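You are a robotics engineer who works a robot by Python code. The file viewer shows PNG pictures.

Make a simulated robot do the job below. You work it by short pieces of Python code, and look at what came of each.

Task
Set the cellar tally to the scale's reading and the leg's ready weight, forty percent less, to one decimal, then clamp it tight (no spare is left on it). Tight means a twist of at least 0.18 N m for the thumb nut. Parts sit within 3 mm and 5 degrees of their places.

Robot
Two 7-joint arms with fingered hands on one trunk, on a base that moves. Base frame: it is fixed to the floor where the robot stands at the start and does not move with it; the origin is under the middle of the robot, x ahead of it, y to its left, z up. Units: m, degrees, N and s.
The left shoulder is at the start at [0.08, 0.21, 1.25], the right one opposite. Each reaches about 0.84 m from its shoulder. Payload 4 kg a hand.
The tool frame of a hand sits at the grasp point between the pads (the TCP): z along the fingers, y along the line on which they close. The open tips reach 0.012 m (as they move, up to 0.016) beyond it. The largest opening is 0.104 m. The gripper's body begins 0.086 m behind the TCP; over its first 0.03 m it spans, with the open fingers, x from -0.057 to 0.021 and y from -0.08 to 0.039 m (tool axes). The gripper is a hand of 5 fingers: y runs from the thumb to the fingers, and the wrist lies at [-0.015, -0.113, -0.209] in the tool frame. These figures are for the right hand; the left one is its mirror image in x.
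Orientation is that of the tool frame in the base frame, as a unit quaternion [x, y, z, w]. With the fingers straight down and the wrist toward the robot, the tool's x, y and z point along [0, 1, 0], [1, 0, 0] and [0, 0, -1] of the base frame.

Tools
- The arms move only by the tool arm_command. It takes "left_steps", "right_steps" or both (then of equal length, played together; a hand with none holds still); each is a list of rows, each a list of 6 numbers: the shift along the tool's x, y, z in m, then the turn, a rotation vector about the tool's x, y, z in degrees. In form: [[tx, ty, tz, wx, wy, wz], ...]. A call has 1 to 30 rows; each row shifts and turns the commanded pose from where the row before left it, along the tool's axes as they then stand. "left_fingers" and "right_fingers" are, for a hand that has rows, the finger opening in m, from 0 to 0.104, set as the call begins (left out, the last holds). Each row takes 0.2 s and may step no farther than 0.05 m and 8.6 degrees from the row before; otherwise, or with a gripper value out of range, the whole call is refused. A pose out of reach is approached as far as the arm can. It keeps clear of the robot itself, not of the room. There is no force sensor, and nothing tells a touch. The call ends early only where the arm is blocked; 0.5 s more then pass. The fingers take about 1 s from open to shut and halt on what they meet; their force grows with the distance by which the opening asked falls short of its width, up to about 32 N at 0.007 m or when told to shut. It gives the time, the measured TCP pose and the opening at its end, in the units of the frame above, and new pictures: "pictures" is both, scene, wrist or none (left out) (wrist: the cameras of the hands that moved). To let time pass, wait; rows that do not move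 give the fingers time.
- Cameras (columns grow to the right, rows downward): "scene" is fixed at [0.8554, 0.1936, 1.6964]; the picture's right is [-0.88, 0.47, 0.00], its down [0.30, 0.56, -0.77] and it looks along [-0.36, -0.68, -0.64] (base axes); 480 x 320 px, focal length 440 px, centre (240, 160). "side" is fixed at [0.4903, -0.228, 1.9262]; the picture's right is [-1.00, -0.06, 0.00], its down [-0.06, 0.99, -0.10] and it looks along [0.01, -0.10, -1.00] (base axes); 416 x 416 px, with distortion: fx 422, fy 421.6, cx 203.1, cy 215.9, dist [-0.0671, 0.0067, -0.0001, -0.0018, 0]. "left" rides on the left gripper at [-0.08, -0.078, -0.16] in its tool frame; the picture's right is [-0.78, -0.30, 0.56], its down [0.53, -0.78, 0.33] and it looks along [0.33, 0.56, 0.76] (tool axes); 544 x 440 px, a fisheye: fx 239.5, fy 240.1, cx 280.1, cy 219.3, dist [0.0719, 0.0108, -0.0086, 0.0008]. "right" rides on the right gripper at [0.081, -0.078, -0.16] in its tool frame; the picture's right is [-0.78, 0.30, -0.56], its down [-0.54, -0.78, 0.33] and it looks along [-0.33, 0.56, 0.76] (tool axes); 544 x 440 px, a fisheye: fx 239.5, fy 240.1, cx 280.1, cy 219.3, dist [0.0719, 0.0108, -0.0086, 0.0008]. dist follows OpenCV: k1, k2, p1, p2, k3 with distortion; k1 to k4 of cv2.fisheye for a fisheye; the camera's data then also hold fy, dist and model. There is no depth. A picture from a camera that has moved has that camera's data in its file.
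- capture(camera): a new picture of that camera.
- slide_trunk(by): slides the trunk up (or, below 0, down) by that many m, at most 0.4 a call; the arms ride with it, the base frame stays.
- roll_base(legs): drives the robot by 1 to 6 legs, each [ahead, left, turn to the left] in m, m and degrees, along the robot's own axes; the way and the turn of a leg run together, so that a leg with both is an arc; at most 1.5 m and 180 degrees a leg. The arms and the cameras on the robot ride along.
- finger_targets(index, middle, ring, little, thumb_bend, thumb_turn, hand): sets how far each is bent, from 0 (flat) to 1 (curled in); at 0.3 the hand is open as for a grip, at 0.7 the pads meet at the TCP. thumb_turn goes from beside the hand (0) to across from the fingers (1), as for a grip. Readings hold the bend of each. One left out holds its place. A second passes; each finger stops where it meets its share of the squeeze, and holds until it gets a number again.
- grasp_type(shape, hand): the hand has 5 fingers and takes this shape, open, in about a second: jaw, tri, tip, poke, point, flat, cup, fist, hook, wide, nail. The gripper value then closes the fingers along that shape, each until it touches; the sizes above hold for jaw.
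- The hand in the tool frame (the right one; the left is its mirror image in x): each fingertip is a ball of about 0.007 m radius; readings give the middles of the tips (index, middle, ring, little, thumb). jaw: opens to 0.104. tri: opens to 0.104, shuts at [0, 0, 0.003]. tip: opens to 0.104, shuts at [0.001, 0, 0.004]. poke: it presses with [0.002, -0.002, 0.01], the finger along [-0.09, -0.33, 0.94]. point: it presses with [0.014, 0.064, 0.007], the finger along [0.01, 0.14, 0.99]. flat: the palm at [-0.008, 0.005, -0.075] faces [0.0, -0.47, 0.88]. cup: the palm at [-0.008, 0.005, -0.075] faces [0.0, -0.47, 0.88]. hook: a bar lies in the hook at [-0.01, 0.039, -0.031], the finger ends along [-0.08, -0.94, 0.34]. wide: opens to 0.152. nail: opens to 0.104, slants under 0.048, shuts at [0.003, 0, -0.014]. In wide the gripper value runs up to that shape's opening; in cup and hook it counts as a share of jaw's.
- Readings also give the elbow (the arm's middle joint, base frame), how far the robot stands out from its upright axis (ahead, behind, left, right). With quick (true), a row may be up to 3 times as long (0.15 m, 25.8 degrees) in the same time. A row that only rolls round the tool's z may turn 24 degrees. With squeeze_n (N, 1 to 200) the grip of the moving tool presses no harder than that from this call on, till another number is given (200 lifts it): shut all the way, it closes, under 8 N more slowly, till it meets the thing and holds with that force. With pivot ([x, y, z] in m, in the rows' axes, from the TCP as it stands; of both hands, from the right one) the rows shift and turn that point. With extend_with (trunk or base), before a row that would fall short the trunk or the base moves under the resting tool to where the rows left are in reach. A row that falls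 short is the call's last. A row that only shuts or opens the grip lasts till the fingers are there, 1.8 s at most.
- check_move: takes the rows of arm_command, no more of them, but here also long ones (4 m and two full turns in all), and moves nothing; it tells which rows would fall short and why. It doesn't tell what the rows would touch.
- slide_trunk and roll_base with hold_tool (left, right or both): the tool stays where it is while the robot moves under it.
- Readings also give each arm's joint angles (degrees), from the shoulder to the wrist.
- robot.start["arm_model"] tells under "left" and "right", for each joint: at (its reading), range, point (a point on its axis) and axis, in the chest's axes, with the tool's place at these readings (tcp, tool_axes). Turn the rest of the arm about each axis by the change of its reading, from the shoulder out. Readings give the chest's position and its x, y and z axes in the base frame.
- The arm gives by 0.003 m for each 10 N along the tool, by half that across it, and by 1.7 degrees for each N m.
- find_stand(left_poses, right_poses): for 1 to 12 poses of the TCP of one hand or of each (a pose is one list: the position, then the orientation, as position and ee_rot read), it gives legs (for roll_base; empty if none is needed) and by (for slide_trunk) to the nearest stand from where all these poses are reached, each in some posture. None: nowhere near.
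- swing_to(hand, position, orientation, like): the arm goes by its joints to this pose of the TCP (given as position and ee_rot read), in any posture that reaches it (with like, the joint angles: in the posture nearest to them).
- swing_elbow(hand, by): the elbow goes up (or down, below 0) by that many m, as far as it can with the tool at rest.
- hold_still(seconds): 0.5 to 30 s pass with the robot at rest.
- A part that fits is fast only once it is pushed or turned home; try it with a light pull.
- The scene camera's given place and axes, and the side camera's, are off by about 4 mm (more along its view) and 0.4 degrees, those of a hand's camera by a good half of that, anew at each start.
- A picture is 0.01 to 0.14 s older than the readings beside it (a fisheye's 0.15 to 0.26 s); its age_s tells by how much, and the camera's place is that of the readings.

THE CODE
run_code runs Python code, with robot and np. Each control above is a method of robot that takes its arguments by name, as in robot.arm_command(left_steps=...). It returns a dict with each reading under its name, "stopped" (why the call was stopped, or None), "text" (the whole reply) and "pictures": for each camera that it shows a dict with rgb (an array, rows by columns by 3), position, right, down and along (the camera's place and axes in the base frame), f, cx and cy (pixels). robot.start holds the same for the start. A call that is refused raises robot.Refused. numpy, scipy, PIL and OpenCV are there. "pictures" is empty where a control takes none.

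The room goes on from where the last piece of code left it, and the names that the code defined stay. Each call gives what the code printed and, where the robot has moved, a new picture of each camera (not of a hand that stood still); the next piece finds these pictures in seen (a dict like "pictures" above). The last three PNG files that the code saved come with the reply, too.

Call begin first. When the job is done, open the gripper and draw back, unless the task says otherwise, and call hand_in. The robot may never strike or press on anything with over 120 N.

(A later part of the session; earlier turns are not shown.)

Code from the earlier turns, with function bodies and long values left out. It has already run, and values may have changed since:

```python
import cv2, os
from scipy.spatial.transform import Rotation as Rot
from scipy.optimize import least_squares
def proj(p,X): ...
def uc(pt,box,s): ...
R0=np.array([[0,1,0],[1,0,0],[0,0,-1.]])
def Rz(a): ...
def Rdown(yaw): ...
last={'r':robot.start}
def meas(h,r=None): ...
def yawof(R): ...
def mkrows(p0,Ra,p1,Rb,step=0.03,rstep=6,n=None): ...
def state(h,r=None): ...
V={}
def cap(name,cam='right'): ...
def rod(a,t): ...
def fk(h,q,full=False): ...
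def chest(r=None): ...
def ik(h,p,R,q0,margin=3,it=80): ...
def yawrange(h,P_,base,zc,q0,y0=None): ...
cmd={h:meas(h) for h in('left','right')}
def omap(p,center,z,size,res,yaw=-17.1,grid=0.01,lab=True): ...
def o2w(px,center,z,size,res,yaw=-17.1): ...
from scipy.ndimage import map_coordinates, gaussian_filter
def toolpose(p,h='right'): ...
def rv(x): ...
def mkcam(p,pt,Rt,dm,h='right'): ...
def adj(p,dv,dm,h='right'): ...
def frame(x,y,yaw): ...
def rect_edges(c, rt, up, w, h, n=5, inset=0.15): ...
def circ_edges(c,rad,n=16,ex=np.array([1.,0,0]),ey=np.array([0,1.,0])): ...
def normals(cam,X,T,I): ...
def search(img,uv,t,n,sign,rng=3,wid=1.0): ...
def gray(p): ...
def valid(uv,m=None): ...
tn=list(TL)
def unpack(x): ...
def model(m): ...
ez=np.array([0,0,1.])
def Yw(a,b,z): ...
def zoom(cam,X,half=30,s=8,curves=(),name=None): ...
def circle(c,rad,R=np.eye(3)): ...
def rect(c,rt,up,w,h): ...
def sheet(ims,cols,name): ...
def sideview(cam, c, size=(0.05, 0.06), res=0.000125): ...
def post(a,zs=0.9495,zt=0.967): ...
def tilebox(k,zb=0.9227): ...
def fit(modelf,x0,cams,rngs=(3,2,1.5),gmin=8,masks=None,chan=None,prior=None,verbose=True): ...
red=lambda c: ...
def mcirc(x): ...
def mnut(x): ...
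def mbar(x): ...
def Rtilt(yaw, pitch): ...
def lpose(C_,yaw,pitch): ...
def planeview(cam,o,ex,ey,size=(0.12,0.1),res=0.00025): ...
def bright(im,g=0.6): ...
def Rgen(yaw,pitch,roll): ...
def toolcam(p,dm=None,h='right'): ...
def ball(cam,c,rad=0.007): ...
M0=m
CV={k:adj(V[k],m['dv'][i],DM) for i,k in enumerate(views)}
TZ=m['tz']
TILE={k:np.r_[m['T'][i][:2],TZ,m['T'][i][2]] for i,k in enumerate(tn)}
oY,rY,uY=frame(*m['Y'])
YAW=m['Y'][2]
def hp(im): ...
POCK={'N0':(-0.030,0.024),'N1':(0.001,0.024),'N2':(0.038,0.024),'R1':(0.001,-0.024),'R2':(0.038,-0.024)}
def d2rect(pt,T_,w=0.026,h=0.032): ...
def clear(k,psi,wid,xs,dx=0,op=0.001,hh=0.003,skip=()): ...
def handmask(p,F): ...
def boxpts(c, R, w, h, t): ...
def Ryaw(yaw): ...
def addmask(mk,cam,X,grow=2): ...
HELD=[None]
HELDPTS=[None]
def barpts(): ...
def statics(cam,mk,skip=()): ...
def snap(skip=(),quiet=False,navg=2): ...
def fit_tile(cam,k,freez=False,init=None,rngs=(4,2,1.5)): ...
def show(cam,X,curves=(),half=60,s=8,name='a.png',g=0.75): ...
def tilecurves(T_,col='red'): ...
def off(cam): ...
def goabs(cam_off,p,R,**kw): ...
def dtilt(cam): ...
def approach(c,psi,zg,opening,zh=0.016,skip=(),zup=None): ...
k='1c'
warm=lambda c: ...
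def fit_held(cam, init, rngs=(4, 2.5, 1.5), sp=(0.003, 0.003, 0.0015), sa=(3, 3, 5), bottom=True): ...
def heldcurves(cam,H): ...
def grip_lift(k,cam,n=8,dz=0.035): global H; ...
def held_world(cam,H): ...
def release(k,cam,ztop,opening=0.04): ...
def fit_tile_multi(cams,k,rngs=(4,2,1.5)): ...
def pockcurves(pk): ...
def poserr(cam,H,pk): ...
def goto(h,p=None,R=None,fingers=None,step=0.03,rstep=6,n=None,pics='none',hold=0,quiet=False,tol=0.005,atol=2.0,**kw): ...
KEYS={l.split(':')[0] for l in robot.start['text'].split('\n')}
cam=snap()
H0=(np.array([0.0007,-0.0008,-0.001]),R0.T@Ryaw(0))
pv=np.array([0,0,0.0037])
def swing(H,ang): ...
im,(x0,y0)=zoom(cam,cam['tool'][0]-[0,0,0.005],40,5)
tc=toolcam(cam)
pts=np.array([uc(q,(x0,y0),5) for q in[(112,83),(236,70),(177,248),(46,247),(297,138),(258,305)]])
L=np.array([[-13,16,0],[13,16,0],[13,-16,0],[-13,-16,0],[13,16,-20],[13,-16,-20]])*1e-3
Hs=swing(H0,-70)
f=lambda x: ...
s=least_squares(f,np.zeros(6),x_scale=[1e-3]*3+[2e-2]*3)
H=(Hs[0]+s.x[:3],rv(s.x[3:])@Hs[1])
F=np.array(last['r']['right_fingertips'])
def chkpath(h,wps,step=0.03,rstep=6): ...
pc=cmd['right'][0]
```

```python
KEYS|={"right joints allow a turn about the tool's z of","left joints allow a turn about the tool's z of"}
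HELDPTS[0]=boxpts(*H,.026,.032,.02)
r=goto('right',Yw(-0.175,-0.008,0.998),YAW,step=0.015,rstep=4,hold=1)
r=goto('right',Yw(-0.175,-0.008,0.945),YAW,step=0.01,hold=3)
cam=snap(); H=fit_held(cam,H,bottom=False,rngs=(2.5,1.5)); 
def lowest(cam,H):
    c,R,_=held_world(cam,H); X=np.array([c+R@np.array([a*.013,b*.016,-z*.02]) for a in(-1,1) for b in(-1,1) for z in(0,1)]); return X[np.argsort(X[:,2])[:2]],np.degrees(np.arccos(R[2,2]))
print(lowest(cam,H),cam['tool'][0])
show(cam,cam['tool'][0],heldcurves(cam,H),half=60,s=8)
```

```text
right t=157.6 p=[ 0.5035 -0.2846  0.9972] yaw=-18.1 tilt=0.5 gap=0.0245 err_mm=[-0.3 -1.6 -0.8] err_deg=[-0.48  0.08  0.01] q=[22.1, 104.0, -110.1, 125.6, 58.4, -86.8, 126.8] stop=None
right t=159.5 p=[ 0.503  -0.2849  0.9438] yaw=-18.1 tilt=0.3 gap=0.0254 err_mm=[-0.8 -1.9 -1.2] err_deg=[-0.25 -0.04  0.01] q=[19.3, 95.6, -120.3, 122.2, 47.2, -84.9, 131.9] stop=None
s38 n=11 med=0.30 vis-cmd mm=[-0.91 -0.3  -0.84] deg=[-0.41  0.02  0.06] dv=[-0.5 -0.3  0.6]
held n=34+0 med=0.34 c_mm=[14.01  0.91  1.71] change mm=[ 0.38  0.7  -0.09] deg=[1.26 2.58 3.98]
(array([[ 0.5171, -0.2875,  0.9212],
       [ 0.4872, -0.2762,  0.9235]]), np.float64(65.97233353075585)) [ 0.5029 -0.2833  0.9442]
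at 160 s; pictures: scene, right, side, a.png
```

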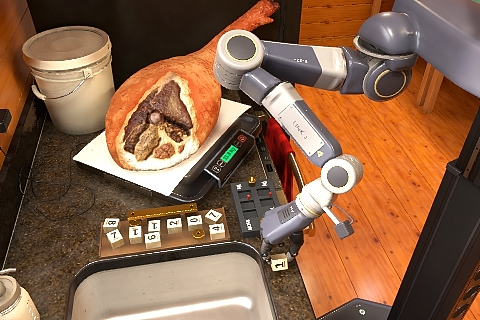

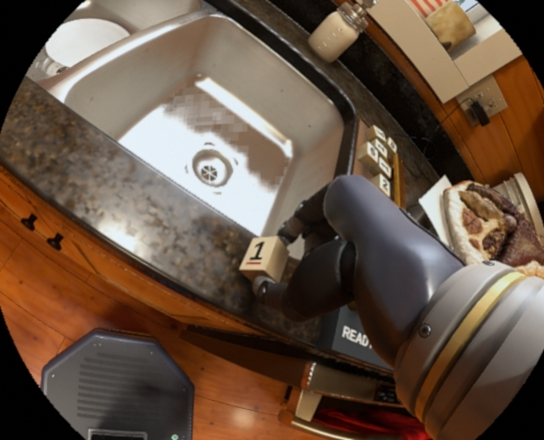

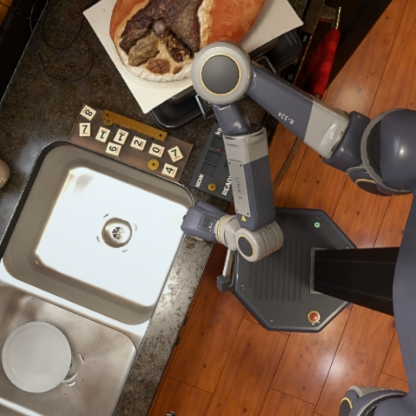

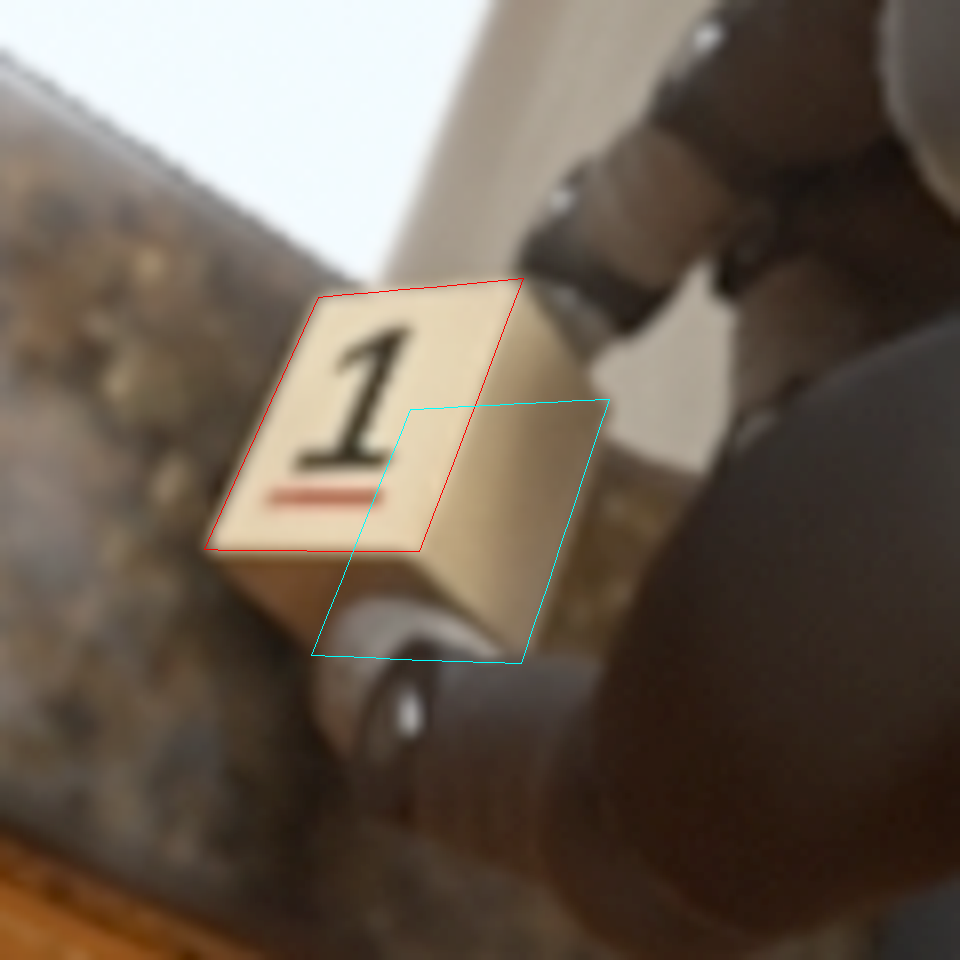

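```python
pA=cmd['right'][0]-[0,0,0.0077+0.0015]; rho=0.0183
r=goto('right',pA,step=0.003,hold=2)
def arcp(phi): return pA+rY*rho*(np.cos(np.radians(phi))-np.cos(np.radians(88)))+ez*rho*(np.sin(np.radians(phi))-np.sin(np.radians(88)))
ims=[]
for ph in(80,72,64):
    r=goto('right',arcp(ph),step=0.0015,quiet=True)
r=goto('right',hold=2); cam=snap()
pv=np.array([0,0,0.0037]); Hn=fit_held(cam,swing(H,22),bottom=False,sa=(3,10,3),rngs=(5,3,1.5)); print(lowest(cam,Hn),cam['tool'][0])
show(cam,cam['tool'][0],heldcurves(cam,Hn),half=60,s=8)
```

```text
right t=160.9 p=[ 0.5037 -0.2845  0.9362] yaw=-18.1 tilt=0.4 gap=0.0227 err_mm=[-0.1 -1.5  0.4] err_deg=[-0.35 -0.11  0.08] q=[18.9, 94.2, -121.5, 121.5, 45.6, -84.7, 132.4] stop=None
right t=163.8 p=[ 0.502  -0.2913  0.9324] yaw=-18.1 tilt=0.3 gap=0.0233 err_mm=[ 0.5 -1.3 -1.6] err_deg=[-0.25 -0.04  0.01] q=[20.3, 94.1, -122.4, 122.4, 44.4, -84.2, 132.5] stop=None
s39 n=23 med=0.36 vis-cmd mm=[-0.12 -0.87 -0.23] deg=[-0.19 -0.15  0.  ] dv=[-0.7  0.5 -0. ]
held n=33+0 med=0.29 c_mm=[11.94  1.35 -2.82] change mm=[-0.3   0.44  0.57] deg=[-3.06 -5.51  0.13]
(array([[ 0.5187, -0.2912,  0.9131],
       [ 0.4885, -0.2806,  0.9141]]), np.float64(49.062262401877376)) [ 0.5014 -0.2909  0.9337]
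at 164 s; pictures: scene, right, side, a.png
```

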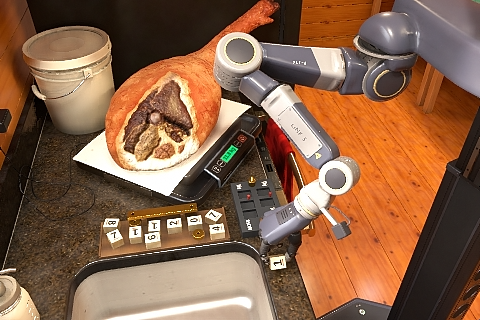

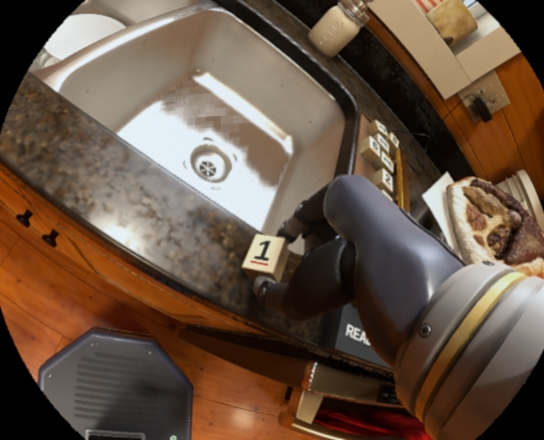

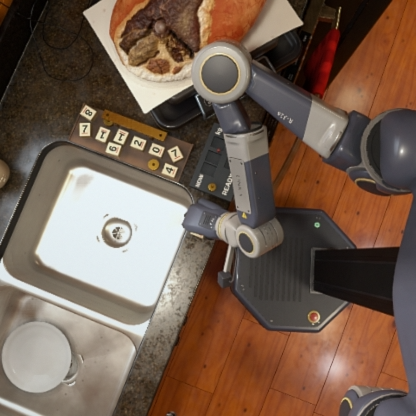

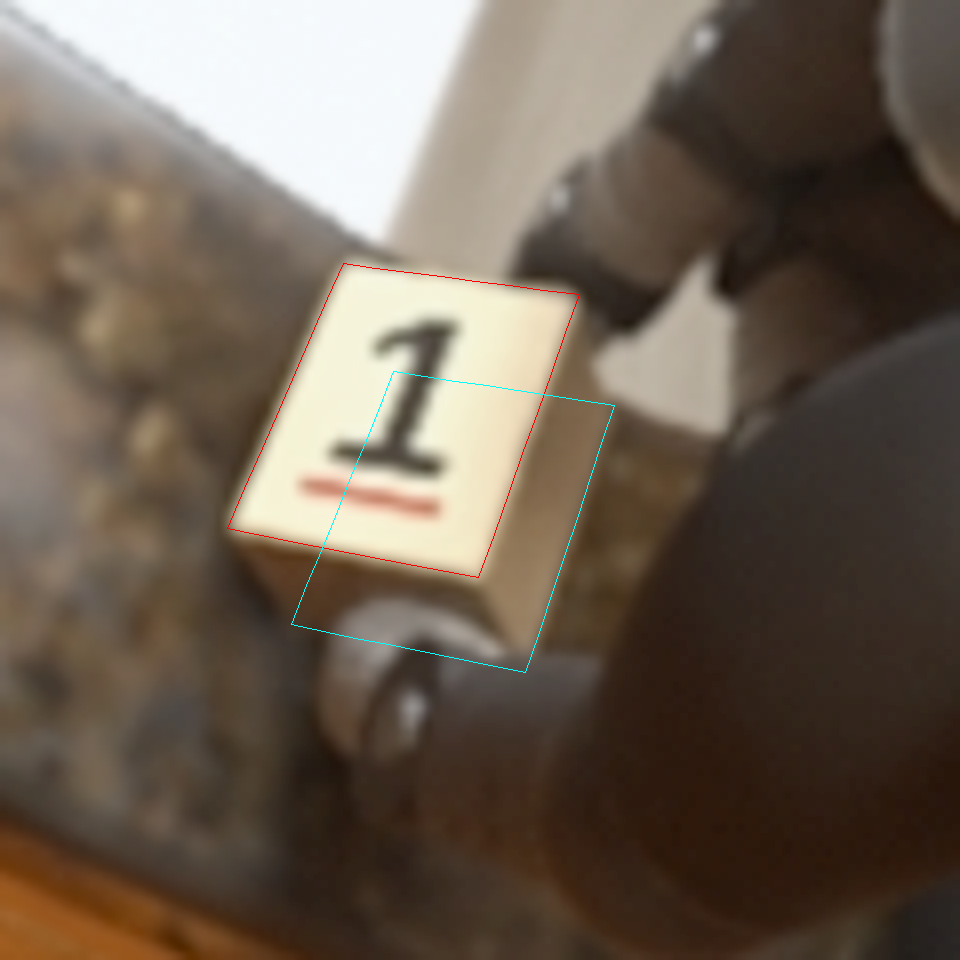

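```python
H=Hn
for ph in(56,48,41,35):
    r=goto('right',arcp(ph),step=0.0015,quiet=True)
r=goto('right',hold=2); cam=snap()
Hn=fit_held(cam,swing(H,30),bottom=False,sa=(3,10,3),rngs=(5,3,1.5)); print(lowest(cam,Hn),cam['tool'][0])
show(cam,cam['tool'][0],heldcurves(cam,Hn),half=60,s=8)
```

```text
right t=167.0 p=[ 0.4996 -0.2979  0.9274] yaw=-18.1 tilt=0.4 gap=0.0245 err_mm=[ 0.2 -1.3 -0.6] err_deg=[-0.35 -0.11  0.01] q=[21.1, 93.8, -124.3, 122.9, 42.6, -83.4, 133.5] stop=None
s40 n=33 med=0.74 vis-cmd mm=[-0.39 -0.34  0.47] deg=[-0.22 -0.18  0.04] dv=[-1.5  0.9 -0.4]
held n=29+0 med=0.43 c_mm=[ 5.35  2.3  -7.35] change mm=[-1.73  0.94  0.57] deg=[-2.74 -4.1  -0.87]
(array([[ 0.489 , -0.2839,  0.9121],
       [ 0.5195, -0.2936,  0.9125]]), np.float64(23.16525767960071)) [ 0.499  -0.2969  0.9285]
at 167 s; pictures: scene, right, side, a.png
```

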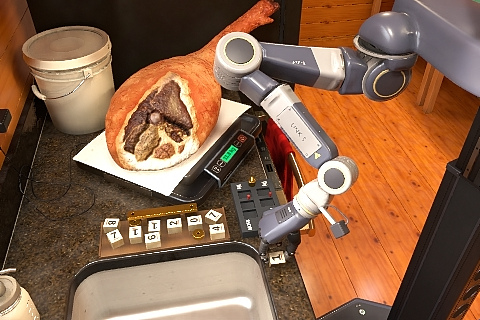

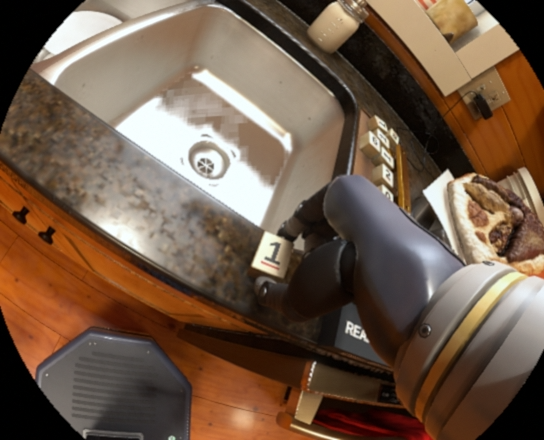

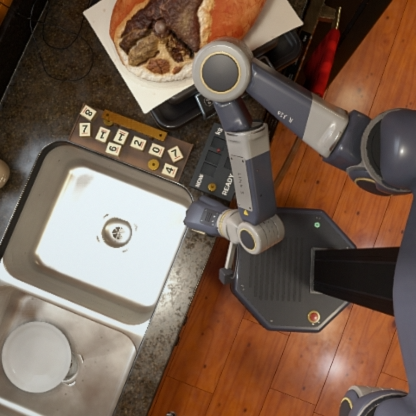

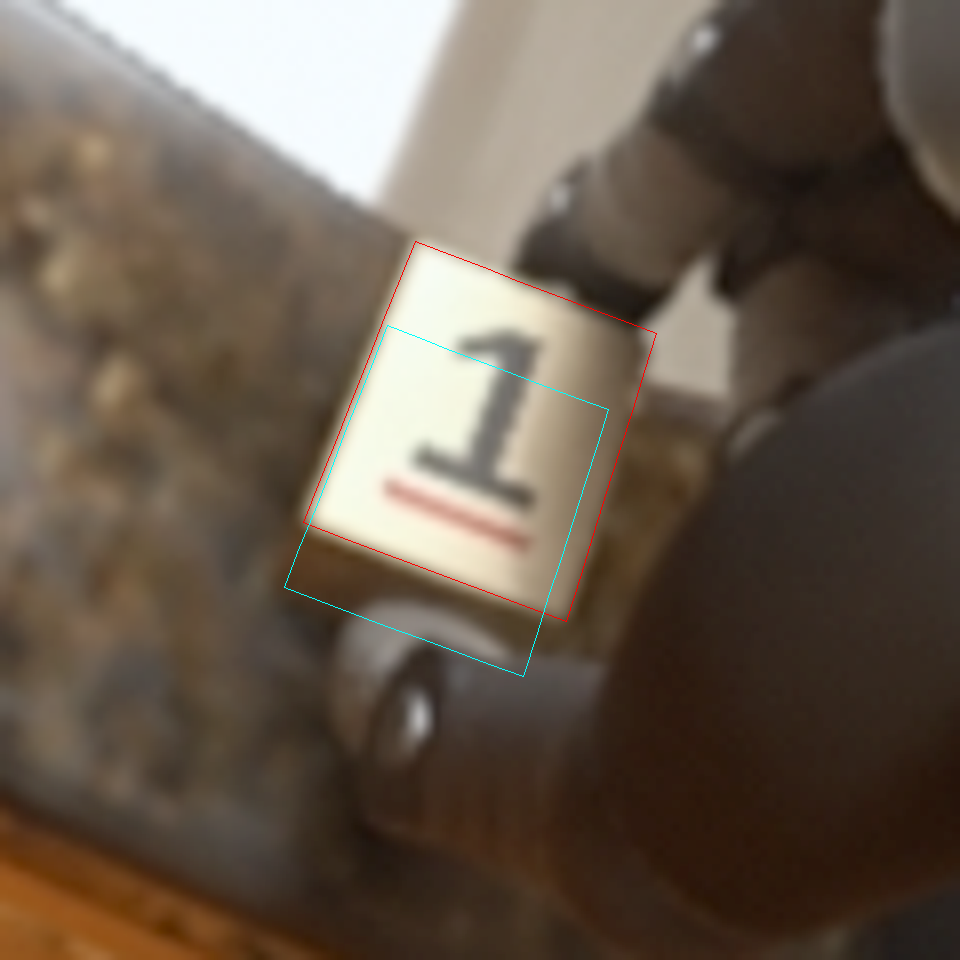

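```python
r=goto('right',arcp(29),step=0.001,hold=1,quiet=True)
r=goto('right',fingers=0.04,hold=5,quiet=True); HELD[0]=None; HELDPTS[0]=None
r=goto('right',cmd['right'][0]+[0,0,0.03],step=0.007,hold=3)
lo=lowest(cam,Hn)[0].mean(0); TILE[k]=np.r_[(lo+rY*0.013)[:2],0.9345,YAW]
cam=snap(skip=(k,)); T_=fit_tile(cam,k,rngs=(6,3,1.5)); print(T_-TILE[k]); TILE[k]=T_
show(cam,T_[:3],tilecurves(T_))
```

```text
right t=172.1 p=[ 0.4995 -0.2987  0.9568] yaw=-18.1 tilt=0.5 gap=0.0419 err_mm=[ 0.5 -1.1  0.4] err_deg=[-0.48  0.08  0.08] q=[22.8, 99.0, -118.8, 125.8, 48.9, -84.2, 130.8] stop=None
s41 n=20 med=0.43 vis-cmd mm=[-0.69  0.39  0.52] deg=[-0.28 -0.07  0.07] dv=[-1.6  0.9 -0.4]
n 33 med px 0.13 out 0 [  0.5009  -0.2983   0.9345 -18.8442]
[ 0.0007  0.0027 -0.     -0.6926]
at 172 s; pictures: scene, right, side, a.png
```

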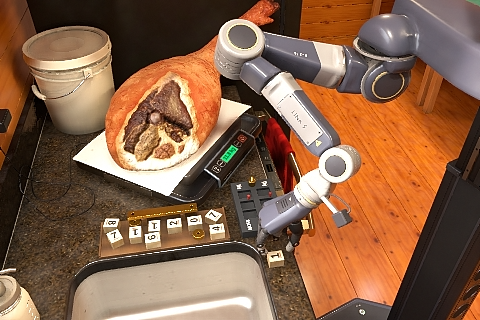

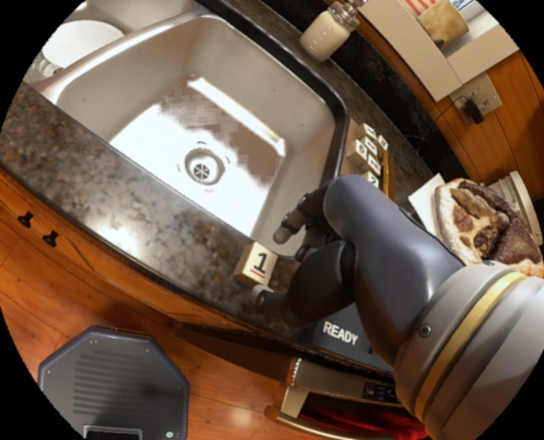

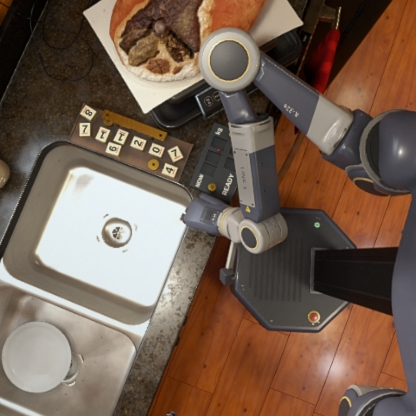

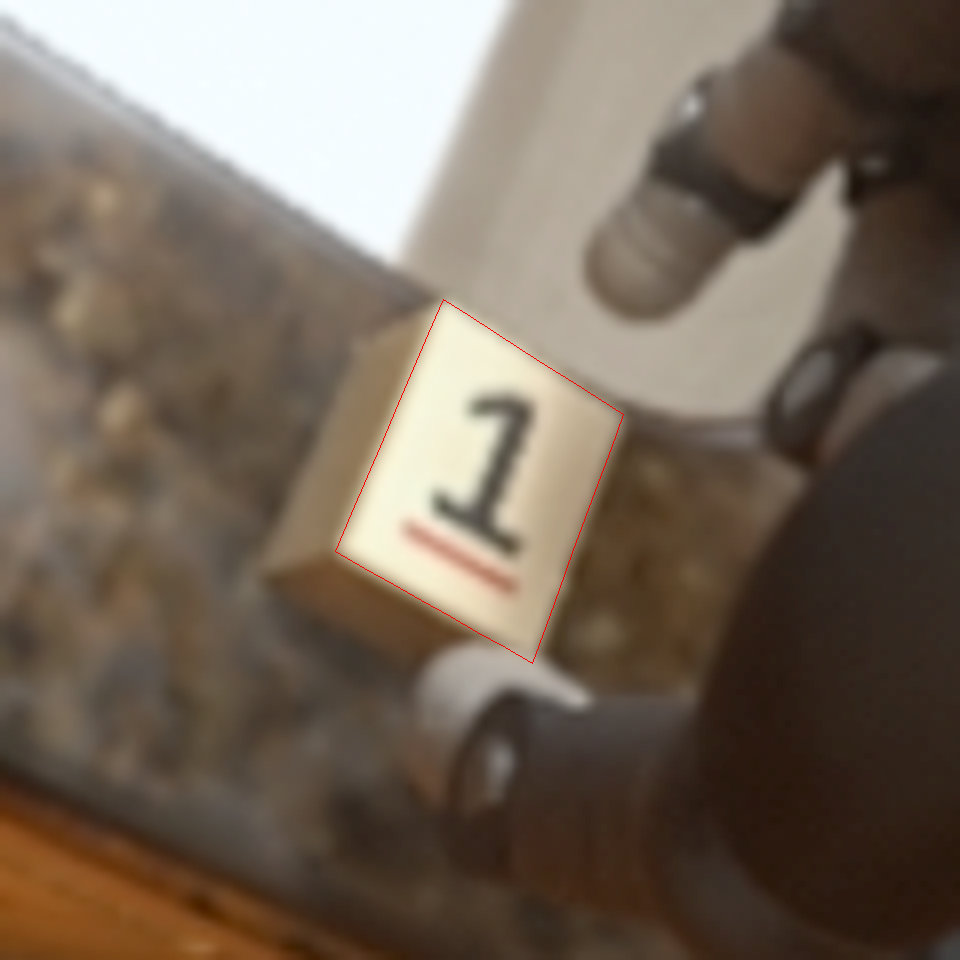

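```python
psi=TILE[k][3]
cam=approach(TILE[k],psi,0.9338,0.040,skip=(k,),zup=0.957)
cam=grip_lift(k,cam,dz=0.065)
a,b=POCK['N0']
r=goto('right',Yw(a,b,0.998),YAW,step=0.015,hold=1)
r=goto('right',Yw(a,b,0.965),YAW,step=0.01,hold=3)
cam=snap(); H=fit_held(cam,H); HELDPTS[0]=boxpts(*H,.026,.032,.02)
poserr(cam,H,'N0')
show(cam,cam['tool'][0]-[0,0,0.01],heldcurves(cam,H)+pockcurves('N0')+pockcurves('N1'))
```

```text
s42 n=26 med=0.62 vis-cmd mm=[-0.45 -1.02 -0.95] deg=[-0.31 -0.07  0.19] dv=[0.4 0.1 0.5]
s43 n=26 med=0.56 vis-cmd mm=[-0.33 -0.96 -0.93] deg=[-0.18 -0.38  0.42] dv=[-0.4  0.1  0.5]
s44 n=30 med=0.80 vis-cmd mm=[-0.34 -0.21 -0.93] deg=[-0.11 -0.35  0.36] dv=[-0.8  0.5 -0.3]
tool [ 0.501  -0.2975  0.9338] want [ 0.5009 -0.2983  0.9338] tilt change [ 0.2  -0.27  0.17] gap 0.0419
gap 0.0286 [0.0002, 0.0202, 0.0035] [0.0007, -0.0217, 0.0024]
s45 n=30 med=0.70 vis-cmd mm=[-0.4  -0.18 -0.82] deg=[-0.11 -0.33  0.37] dv=[-0.8  0.5 -0.2]
held n=24+0 med=0.18 c_mm=[-0.72  0.44 -0.39] change mm=[0.08 0.28 0.29] deg=[-0.4  -0.03 -1.32]
right t=180.7 p=[ 0.5032 -0.2975  0.9991] yaw=-18.6 tilt=0.1 gap=0.0286 err_mm=[ 1.9 -0.2 -0.6] err_deg=[-0.41 -0.14  0.39] q=[25.3, 104.9, -111.0, 127.6, 57.1, -85.1, 127.2] stop=None
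s46 n=50 med=0.33 vis-cmd mm=[0.26 0.38 0.82] deg=[-0.22 -0.23  0.37] dv=[ 0.1  0.7 -0.2]
held n=21+0 med=0.36 c_mm=[-0.75  0.88 -0.14] change mm=[-0.03  0.44  0.26] deg=[-5.38  0.39 -2.3 ]
right t=183.7 p=[ 0.4885 -0.4323  0.9965] yaw=-18.1 tilt=0.3 gap=0.0286 err_mm=[-0.6 -1.6 -1.5] err_deg=[-0.23  0.12  0.08] q=[67.9, 99.1, -109.5, 137.2, 42.8, -72.9, 100.0] stop=None
right t=185.3 p=[ 0.4904 -0.432   0.9635] yaw=-18.1 tilt=0.3 gap=0.0278 err_mm=[ 1.3 -1.3 -1.5] err_deg=[-0.23  0.12  0.08] q=[66.6, 92.7, -117.5, 134.7, 32.8, -73.0, 102.2] stop=None
s47 n=203 med=0.64 vis-cmd mm=[ 0.51  0.   -1.1 ] deg=[-0.26  0.11  0.09] dv=[-0.3  0.8 -1.2]
held n=25+10 med=0.30 c_mm=[ 0.5  -0.04 -2.29] change mm=[ 1.25 -0.92 -2.15] deg=[0.98 0.47 1.07]
bottom centre vs pocket mm: right -0.77 up 2.05 z 9.92; yaw 2.45; lean right 0.3 up -4.6
at 185 s; pictures: scene, right, side, a.png
```

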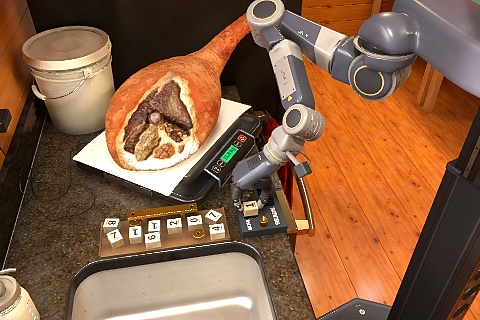

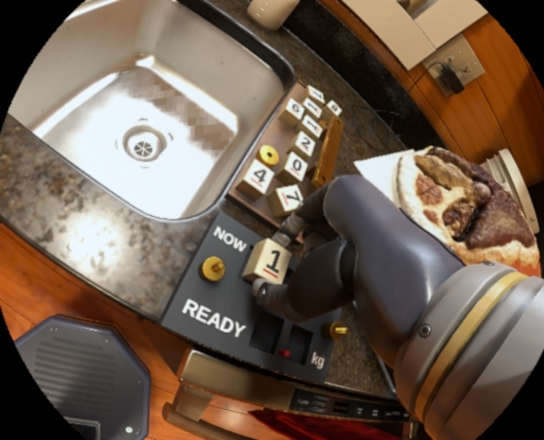

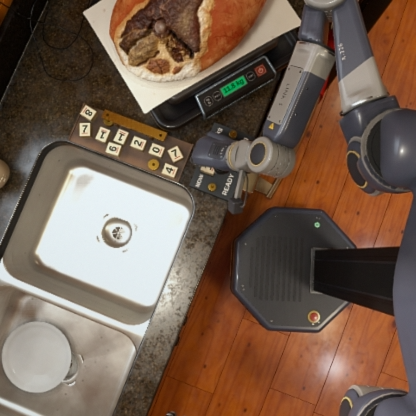

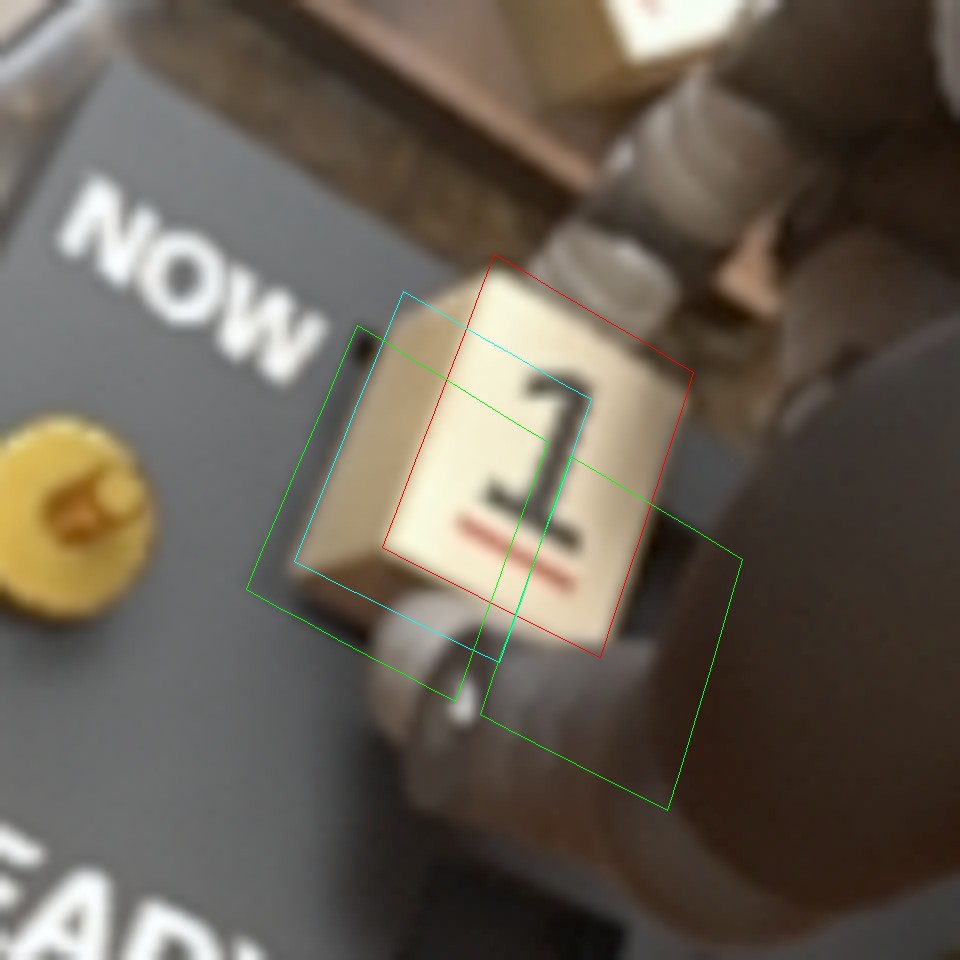

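```python
gu,gv=np.meshgrid(np.arange(-0.0105,0.0106,0.0006),np.arange(-0.0138,0.0139,0.0006)); gu=gu.ravel(); gv=gv.ravel()
un,vn=gu/0.0105,gv/0.0138
PB=np.c_[np.ones_like(un),un,vn,un*un,un*vn,vn*vn,un**3,un**4]
def sample(img,uv): return map_coordinates(img,[uv[:,1],uv[:,0]],order=1,mode='nearest')
def up4(cam): return cv2.resize(cam['rgb'][...,1].astype(np.float32),None,fx=4,fy=4,interpolation=cv2.INTER_CUBIC)
def samp4(im4,uv): return sample(im4,(uv+0.5)*4-0.5)
def mktemplate(cam,T_):
    o,rt,up=frame(T_[0],T_[1],T_[3]); X=o+ez*T_[2]+gu[:,None]*rt+gv[:,None]*up; I_=samp4(up4(cam),proj(cam,X)); w=np.ones(len(I_),bool)
    for _ in range(6):
        L=PB[:,:6]@np.linalg.lstsq(PB[w][:,:6],I_[w],rcond=None)[0]; w=I_>L*0.96
    return np.clip(1-I_/L,0,1)
TILE0={j:np.r_[M0['T'][i][:2],TZ,M0['T'][i][2]] for i,j in enumerate(tn)}
TP={}
for j,ks in {'1c':['v7','v8','v12'],'8':['v8','v9'],'7':['v5','v7','v4']}.items(): TP[j[0]]=np.mean([mktemplate(CV[q],TILE0[j]) for q in ks],0)
def fit_held(cam,init,sp=(0.002,0.002,0.0007),sa=(1.2,3,4),bottom=True,digit=None,start=None,quiet=False):
    tc=toolcam(cam); c0,Ra=init; g0=gray(cam); g1=red(cam); im4=up4(cam); ink=TP[(digit or HELD[0])[0]]
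    x=np.zeros(6) if start is None else np.r_[start[0]-c0,Rot.from_matrix(start[1]@Ra.T).as_rotvec()]
    def mod(x):
        c=c0+x[:3]; R=rv(x[3:])@Ra; E=rect_edges(c,R[:,0],R[:,1],M0['tw'],M0['th'],11,0.08); kind=[0]*len(E)
        if bottom:
            for a,b,la,lb in((R[:,0],R[:,1],.026,.032),(R[:,0],-R[:,1],.026,.032),(R[:,1],R[:,0],.032,.026),(R[:,1],-R[:,0],.032,.026)):
                if (rv(x[3:]).T@b)@(tc['position']-c0)>0.03:
                    for s in np.linspace(-.42,.42,9): E.append((c+a*la*s+b*lb/2-R[:,2]*0.02,a,R[:,2])); kind.append(1)
        return [np.array([e[i] for e in E]) for i in range(3)],np.array(kind)
    def face(x): c=c0+x[:3]; R=rv(x[3:])@Ra; return proj(tc,c+gu[:,None]*R[:,0]+gv[:,None]*R[:,1])
    def phot(x,okf):
        I_=np.log(np.maximum(samp4(im4,face(x)[okf]),3)); A_=np.c_[PB[okf],np.log(1-0.95*ink[okf])]
        return (I_-A_@np.linalg.lstsq(A_,I_,rcond=None)[0])/0.25
    pri=lambda x:np.r_[x[:3]/np.array(sp),x[3:]/np.radians(sa)]
    okf=valid(face(x),cam['mask'])
    if start is None:
        cand=[np.array([a,b,0,0,0,0]) for a in np.arange(-.003,.0031,.00075) for b in np.arange(-.003,.0031,.00075)]
        x=min(cand,key=lambda q:(phot(q,okf)**2).sum())
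    okf=valid(face(x),cam['mask'])
    x=least_squares(lambda x:np.r_[phot(x,okf),3*pri(x)],x,x_scale=[1e-3]*3+[2e-2]*3,diff_step=None,jac='3-point').x
    for rng in(1.3,1.0):
        (X,T,I),kind=mod(x); uv,t,n=normals(tc,X,T,I); q,g=search(g0,uv,t,n,np.ones(len(X)),rng,0.7)
        q1,gb=search(g1,uv,t,n,np.ones(len(X)),rng+0.4,0.7); q[kind==1]=q1[kind==1]; g[kind==1]=gb[kind==1]
        ok=valid(uv,cam['mask'])&(g>np.where(kind==0,14,10)); w=np.where(kind==0,0.25,0.4)
        def f(x):
            e=((proj(tc,mod(x)[0][0][ok])-q[ok])*n[ok]).sum(1)/w[ok]; e=np.sign(e)*np.sqrt(np.log1p(e*e))
            return np.r_[e,phot(x,okf),pri(x)]
        s=least_squares(f,x,x_scale=[1e-3]*3+[2e-2]*3); x=s.x
    c=c0+x[:3]; R=rv(x[3:])@Ra
    if not quiet: print(f"held n={(ok&(kind==0)).sum()}+{(ok&(kind==1)).sum()} edge={np.median(np.abs(s.fun[:ok.sum()])):.2f} phot={np.std(phot(x,okf)):.2f} c_mm={np.round(c*1e3,2)} vs prior mm={np.round(x[:3]*1e3,2)} deg={np.round(np.degrees(x[3:]),2)}")
    return c,R
pt,Rt=V['s44']['tool']; HG=(Rt.T@(TILE[k][:3]-pt),Rt.T@Ryaw(TILE[k][3]))
for s_ in('s45','s46','s47'): H=fit_held(V[s_],HG,bottom=s_=='s47')
poserr(cam,H,'N0')
show(cam,cam['tool'][0]-[0,0,0.01],heldcurves(cam,H)+pockcurves('N0')+pockcurves('N1'))
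```

```text
held n=23+0 edge=1.56 phot=0.26 c_mm=[-0.94 -0.42 -1.36] vs prior mm=[-0.14 -0.58 -0.68] deg=[-0.53  0.18 -0.57]
held n=21+0 edge=1.55 phot=0.25 c_mm=[-0.92 -0.42 -1.3 ] vs prior mm=[-0.12 -0.58 -0.61] deg=[-0.47 -0.12 -0.31]
held n=26+12 edge=1.03 phot=0.25 c_mm=[-0.45 -0.62 -1.45] vs prior mm=[ 0.35 -0.78 -0.77] deg=[-0.47  2.66  0.09]
bottom centre vs pocket mm: right -0.45 up -0.05 z 9.04; yaw -0.16; lean right 2.1 up -0.2
at 185 s; pictures: a.png
```

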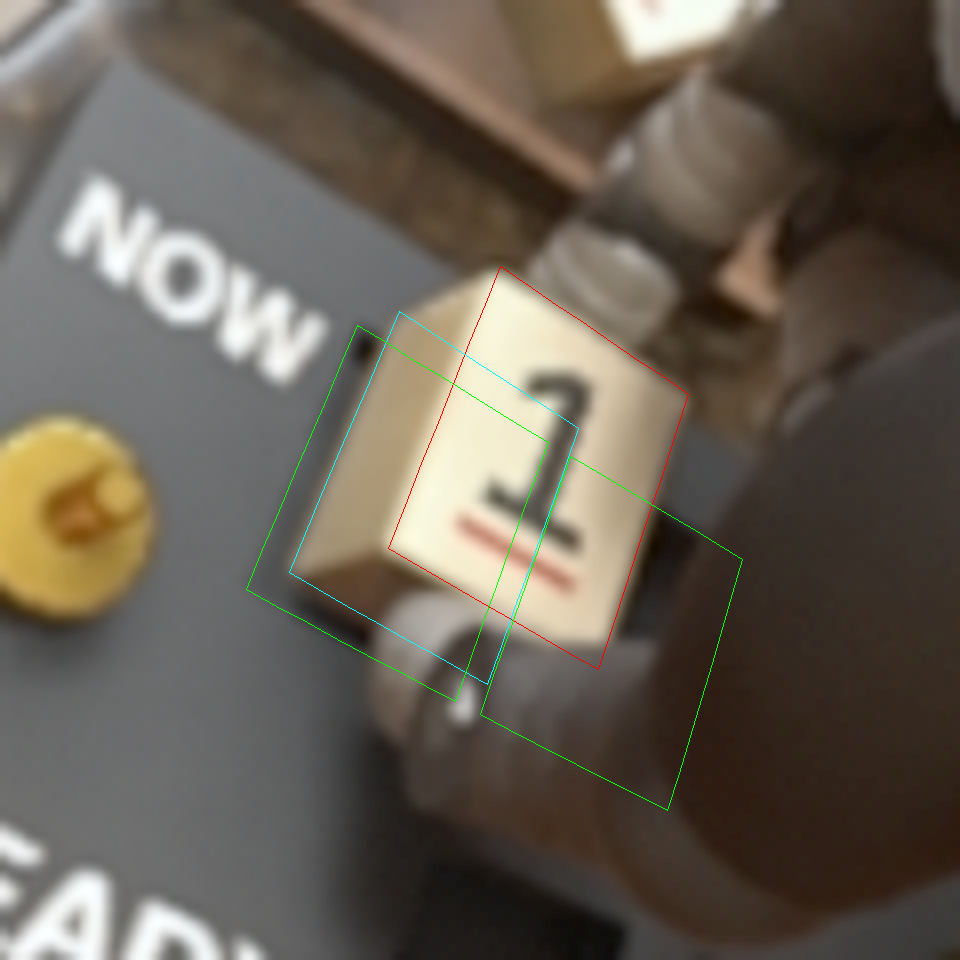

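```python
def align(pk,zt,HG,tol=0.00025,maxit=4,bias=(0,0)):
    global H
    for i in range(maxit+1):
        cam=snap(quiet=True); H=fit_held(cam,HG,start=H); HELDPTS[0]=boxpts(*H,.026,.032,.02); e,dy,R=poserr(cam,H,pk)
        e=e-bias[0]*rY-bias[1]*uY
        if (np.abs([e@rY,e@uY]).max()<tol and abs(e[2]-zt)<0.0006 and abs(dy)<0.35) or i==maxit: return cam
        goto('right',cmd['right'][0]-e+ez*zt,Rz(-dy)@cmd['right'][1],step=0.003,hold=3,quiet=True)
cam=align('N0',0.0018,HG)
show(cam,cam['tool'][0]-[0,0,0.01],heldcurves(cam,H)+pockcurves('N0'),half=40,s=12,name='a.png')
show(cam,cam['tool'][0]-[0,0,0.01],[],half=40,s=12,name='b.png')
```

```text
held n=26+12 edge=0.88 phot=0.25 c_mm=[-0.52 -0.55 -1.32] vs prior mm=[ 0.28 -0.71 -0.63] deg=[-0.52  2.79  0.02]
bottom centre vs pocket mm: right -0.45 up 0.04 z 8.90; yaw -0.10; lean right 2.2 up -0.3
held n=26+9 edge=0.85 phot=0.25 c_mm=[-0.56 -0.47 -1.25] vs prior mm=[ 0.24 -0.63 -0.56] deg=[-0.37  2.94  0.  ]
bottom centre vs pocket mm: right 0.80 up -0.37 z 2.65; yaw -0.11; lean right 2.5 up -0.1
held n=26+10 edge=1.11 phot=0.23 c_mm=[-0.34 -0.28 -1.06] vs prior mm=[ 0.46 -0.44 -0.38] deg=[-0.45  0.04 -0.01]
bottom centre vs pocket mm: right 0.59 up -0.22 z 1.53; yaw 0.45; lean right -0.4 up -0.1
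held n=26+10 edge=1.04 phot=0.25 c_mm=[-0.58 -0.44 -1.12] vs prior mm=[ 0.22 -0.61 -0.43] deg=[-0.36  2.3   0.16]
bottom centre vs pocket mm: right 0.02 up 0.14 z 0.87; yaw -0.30; lean right 1.7 up 0.0
held n=26+11 edge=1.02 phot=0.24 c_mm=[-0.43 -0.57 -1.36] vs prior mm=[ 0.37 -0.73 -0.67] deg=[-0.23  1.78  0.19]
bottom centre vs pocket mm: right -0.00 up 0.43 z 2.13; yaw -0.29; lean right 1.1 up 0.1
at 189 s; pictures: scene, right, side, a.png, b.png
```

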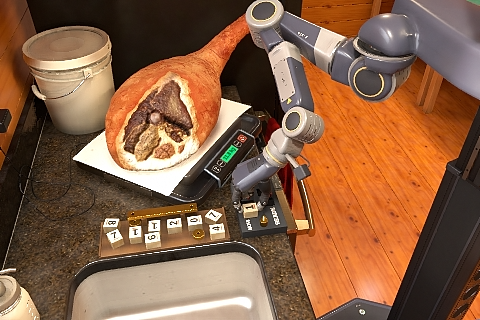

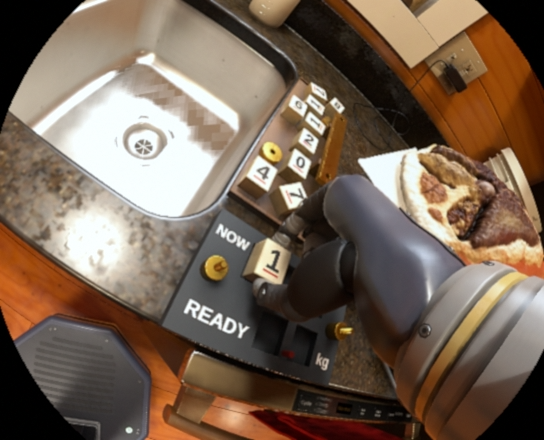

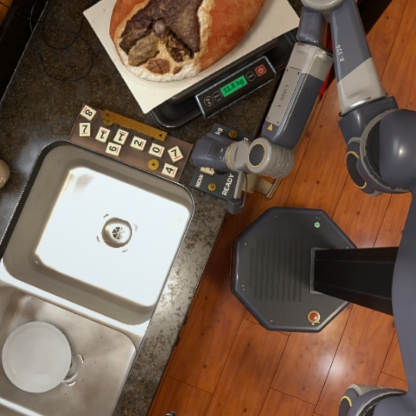

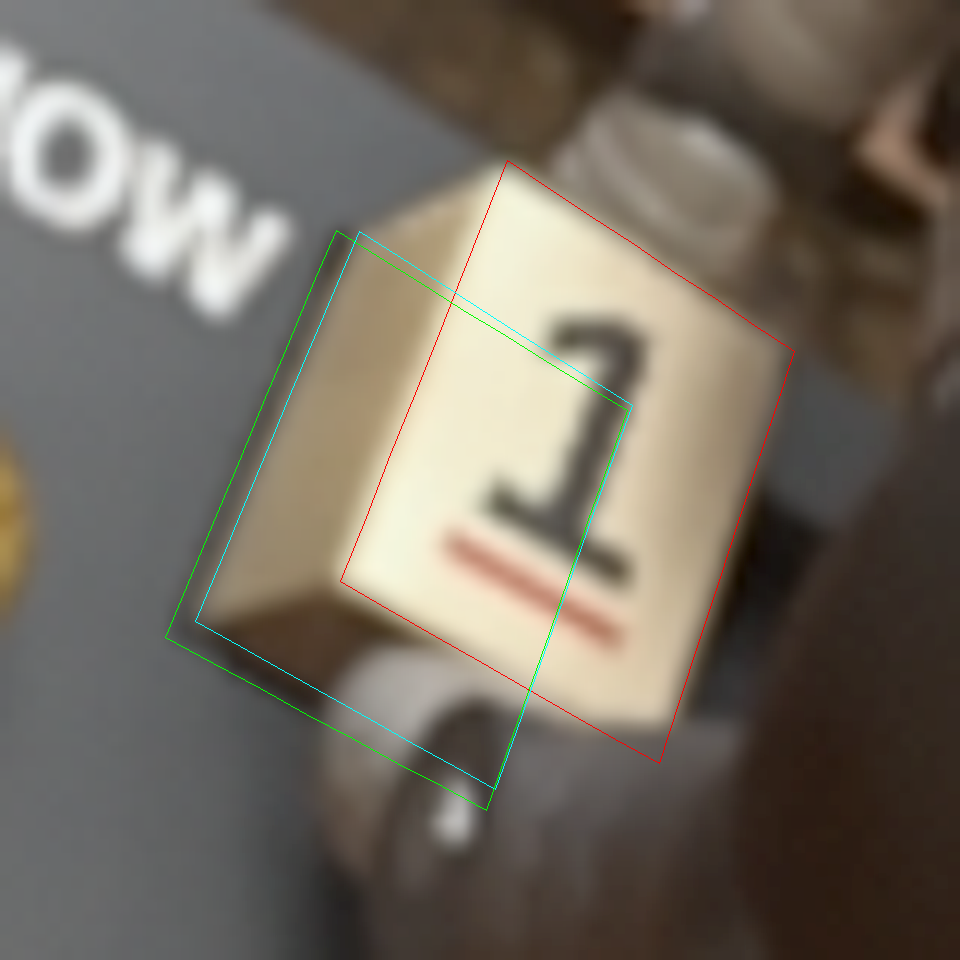

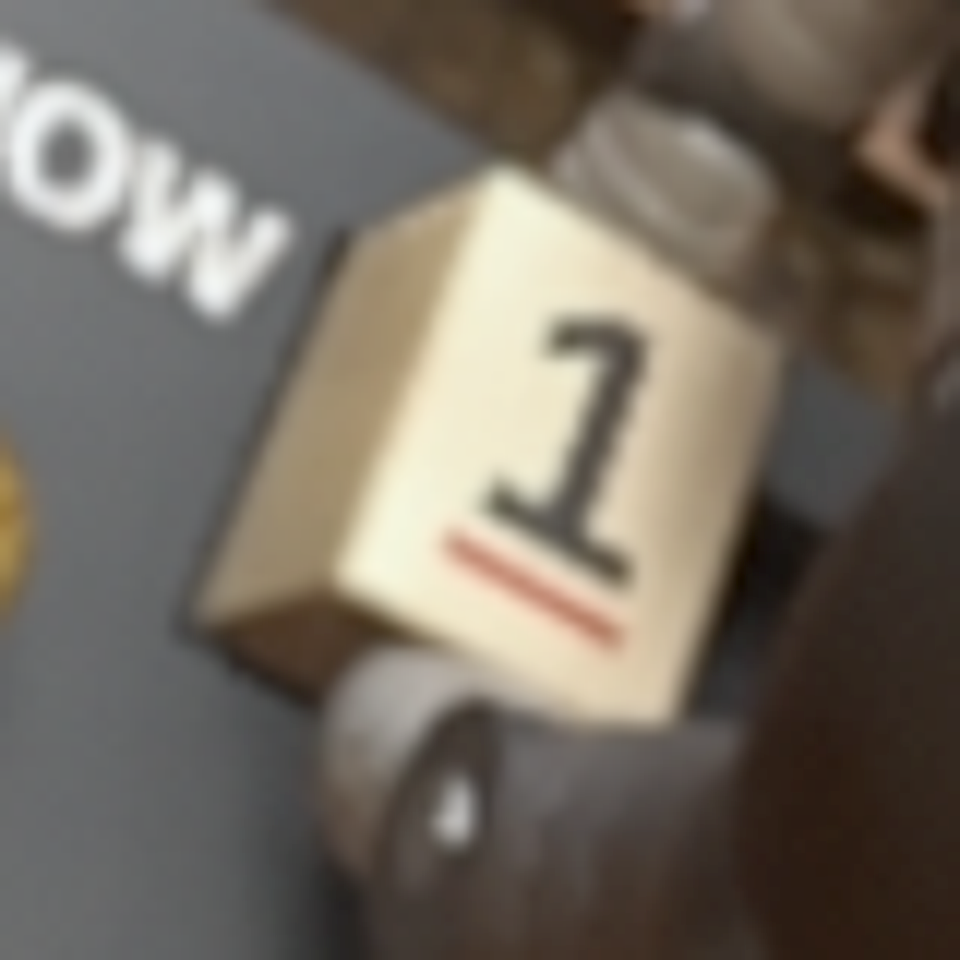

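```python
def insert(pk,HG,cam,zs=(-0.001,-0.003,-0.0052)):
    global H
    t0=dtilt(cam); e,dy,R=poserr(cam,H,pk); pz=cmd['right'][0]-e
    for z in zs:
        goto('right',pz+ez*z,step=0.0015,hold=3,quiet=True)
        cam=snap(quiet=True); H=fit_held(cam,HG,start=H,bottom=False,sp=(0.001,0.001,0.0012),sa=(2,5,3)); e,dy,R=poserr(cam,H,pk); print('   want z',z*1e3,'dtilt',np.round(dtilt(cam)-t0,2),'hand z',round(cam['tool'][0][2],4))
        if e[2]>z+0.0018: print('blocked'); break
    return cam
cam=insert('N0',HG,cam)
show(cam,cam['tool'][0]-[0,0,0.01],heldcurves(cam,H)[:1]+pockcurves('N0'),half=40,s=12,name='a.png')
```

```text
bottom centre vs pocket mm: right -0.00 up 0.43 z 2.13; yaw -0.29; lean right 1.1 up 0.1
held n=26+0 edge=1.33 phot=0.24 c_mm=[-0.83 -0.2  -0.59] vs prior mm=[-0.03 -0.36  0.1 ] deg=[-0.73  1.23  0.01]
bottom centre vs pocket mm: right 0.53 up 0.48 z -0.98; yaw -0.12; lean right 0.7 up -0.4
   want z -1.0 dtilt [ 0.06  0.   -0.01] hand z 0.9548
held n=26+0 edge=1.32 phot=0.25 c_mm=[-0.8  -0.24 -0.66] vs prior mm=[ 0.   -0.4   0.03] deg=[-0.75  1.31  0.04]
bottom centre vs pocket mm: right 0.52 up 1.09 z -3.63; yaw -0.17; lean right 0.7 up -0.4
   want z -3.0 dtilt [ 0.07 -0.   -0.02] hand z 0.952
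held n=26+0 edge=1.23 phot=0.24 c_mm=[-0.92 -0.18 -0.45] vs prior mm=[-0.12 -0.34  0.24] deg=[-0.75  1.1   0.04]
bottom centre vs pocket mm: right 0.39 up 0.80 z -5.62; yaw -0.16; lean right 0.5 up -0.5
   want z -5.2 dtilt [ 0.02 -0.07 -0.02] hand z 0.9503
at 193 s; pictures: scene, right, side, a.png
```

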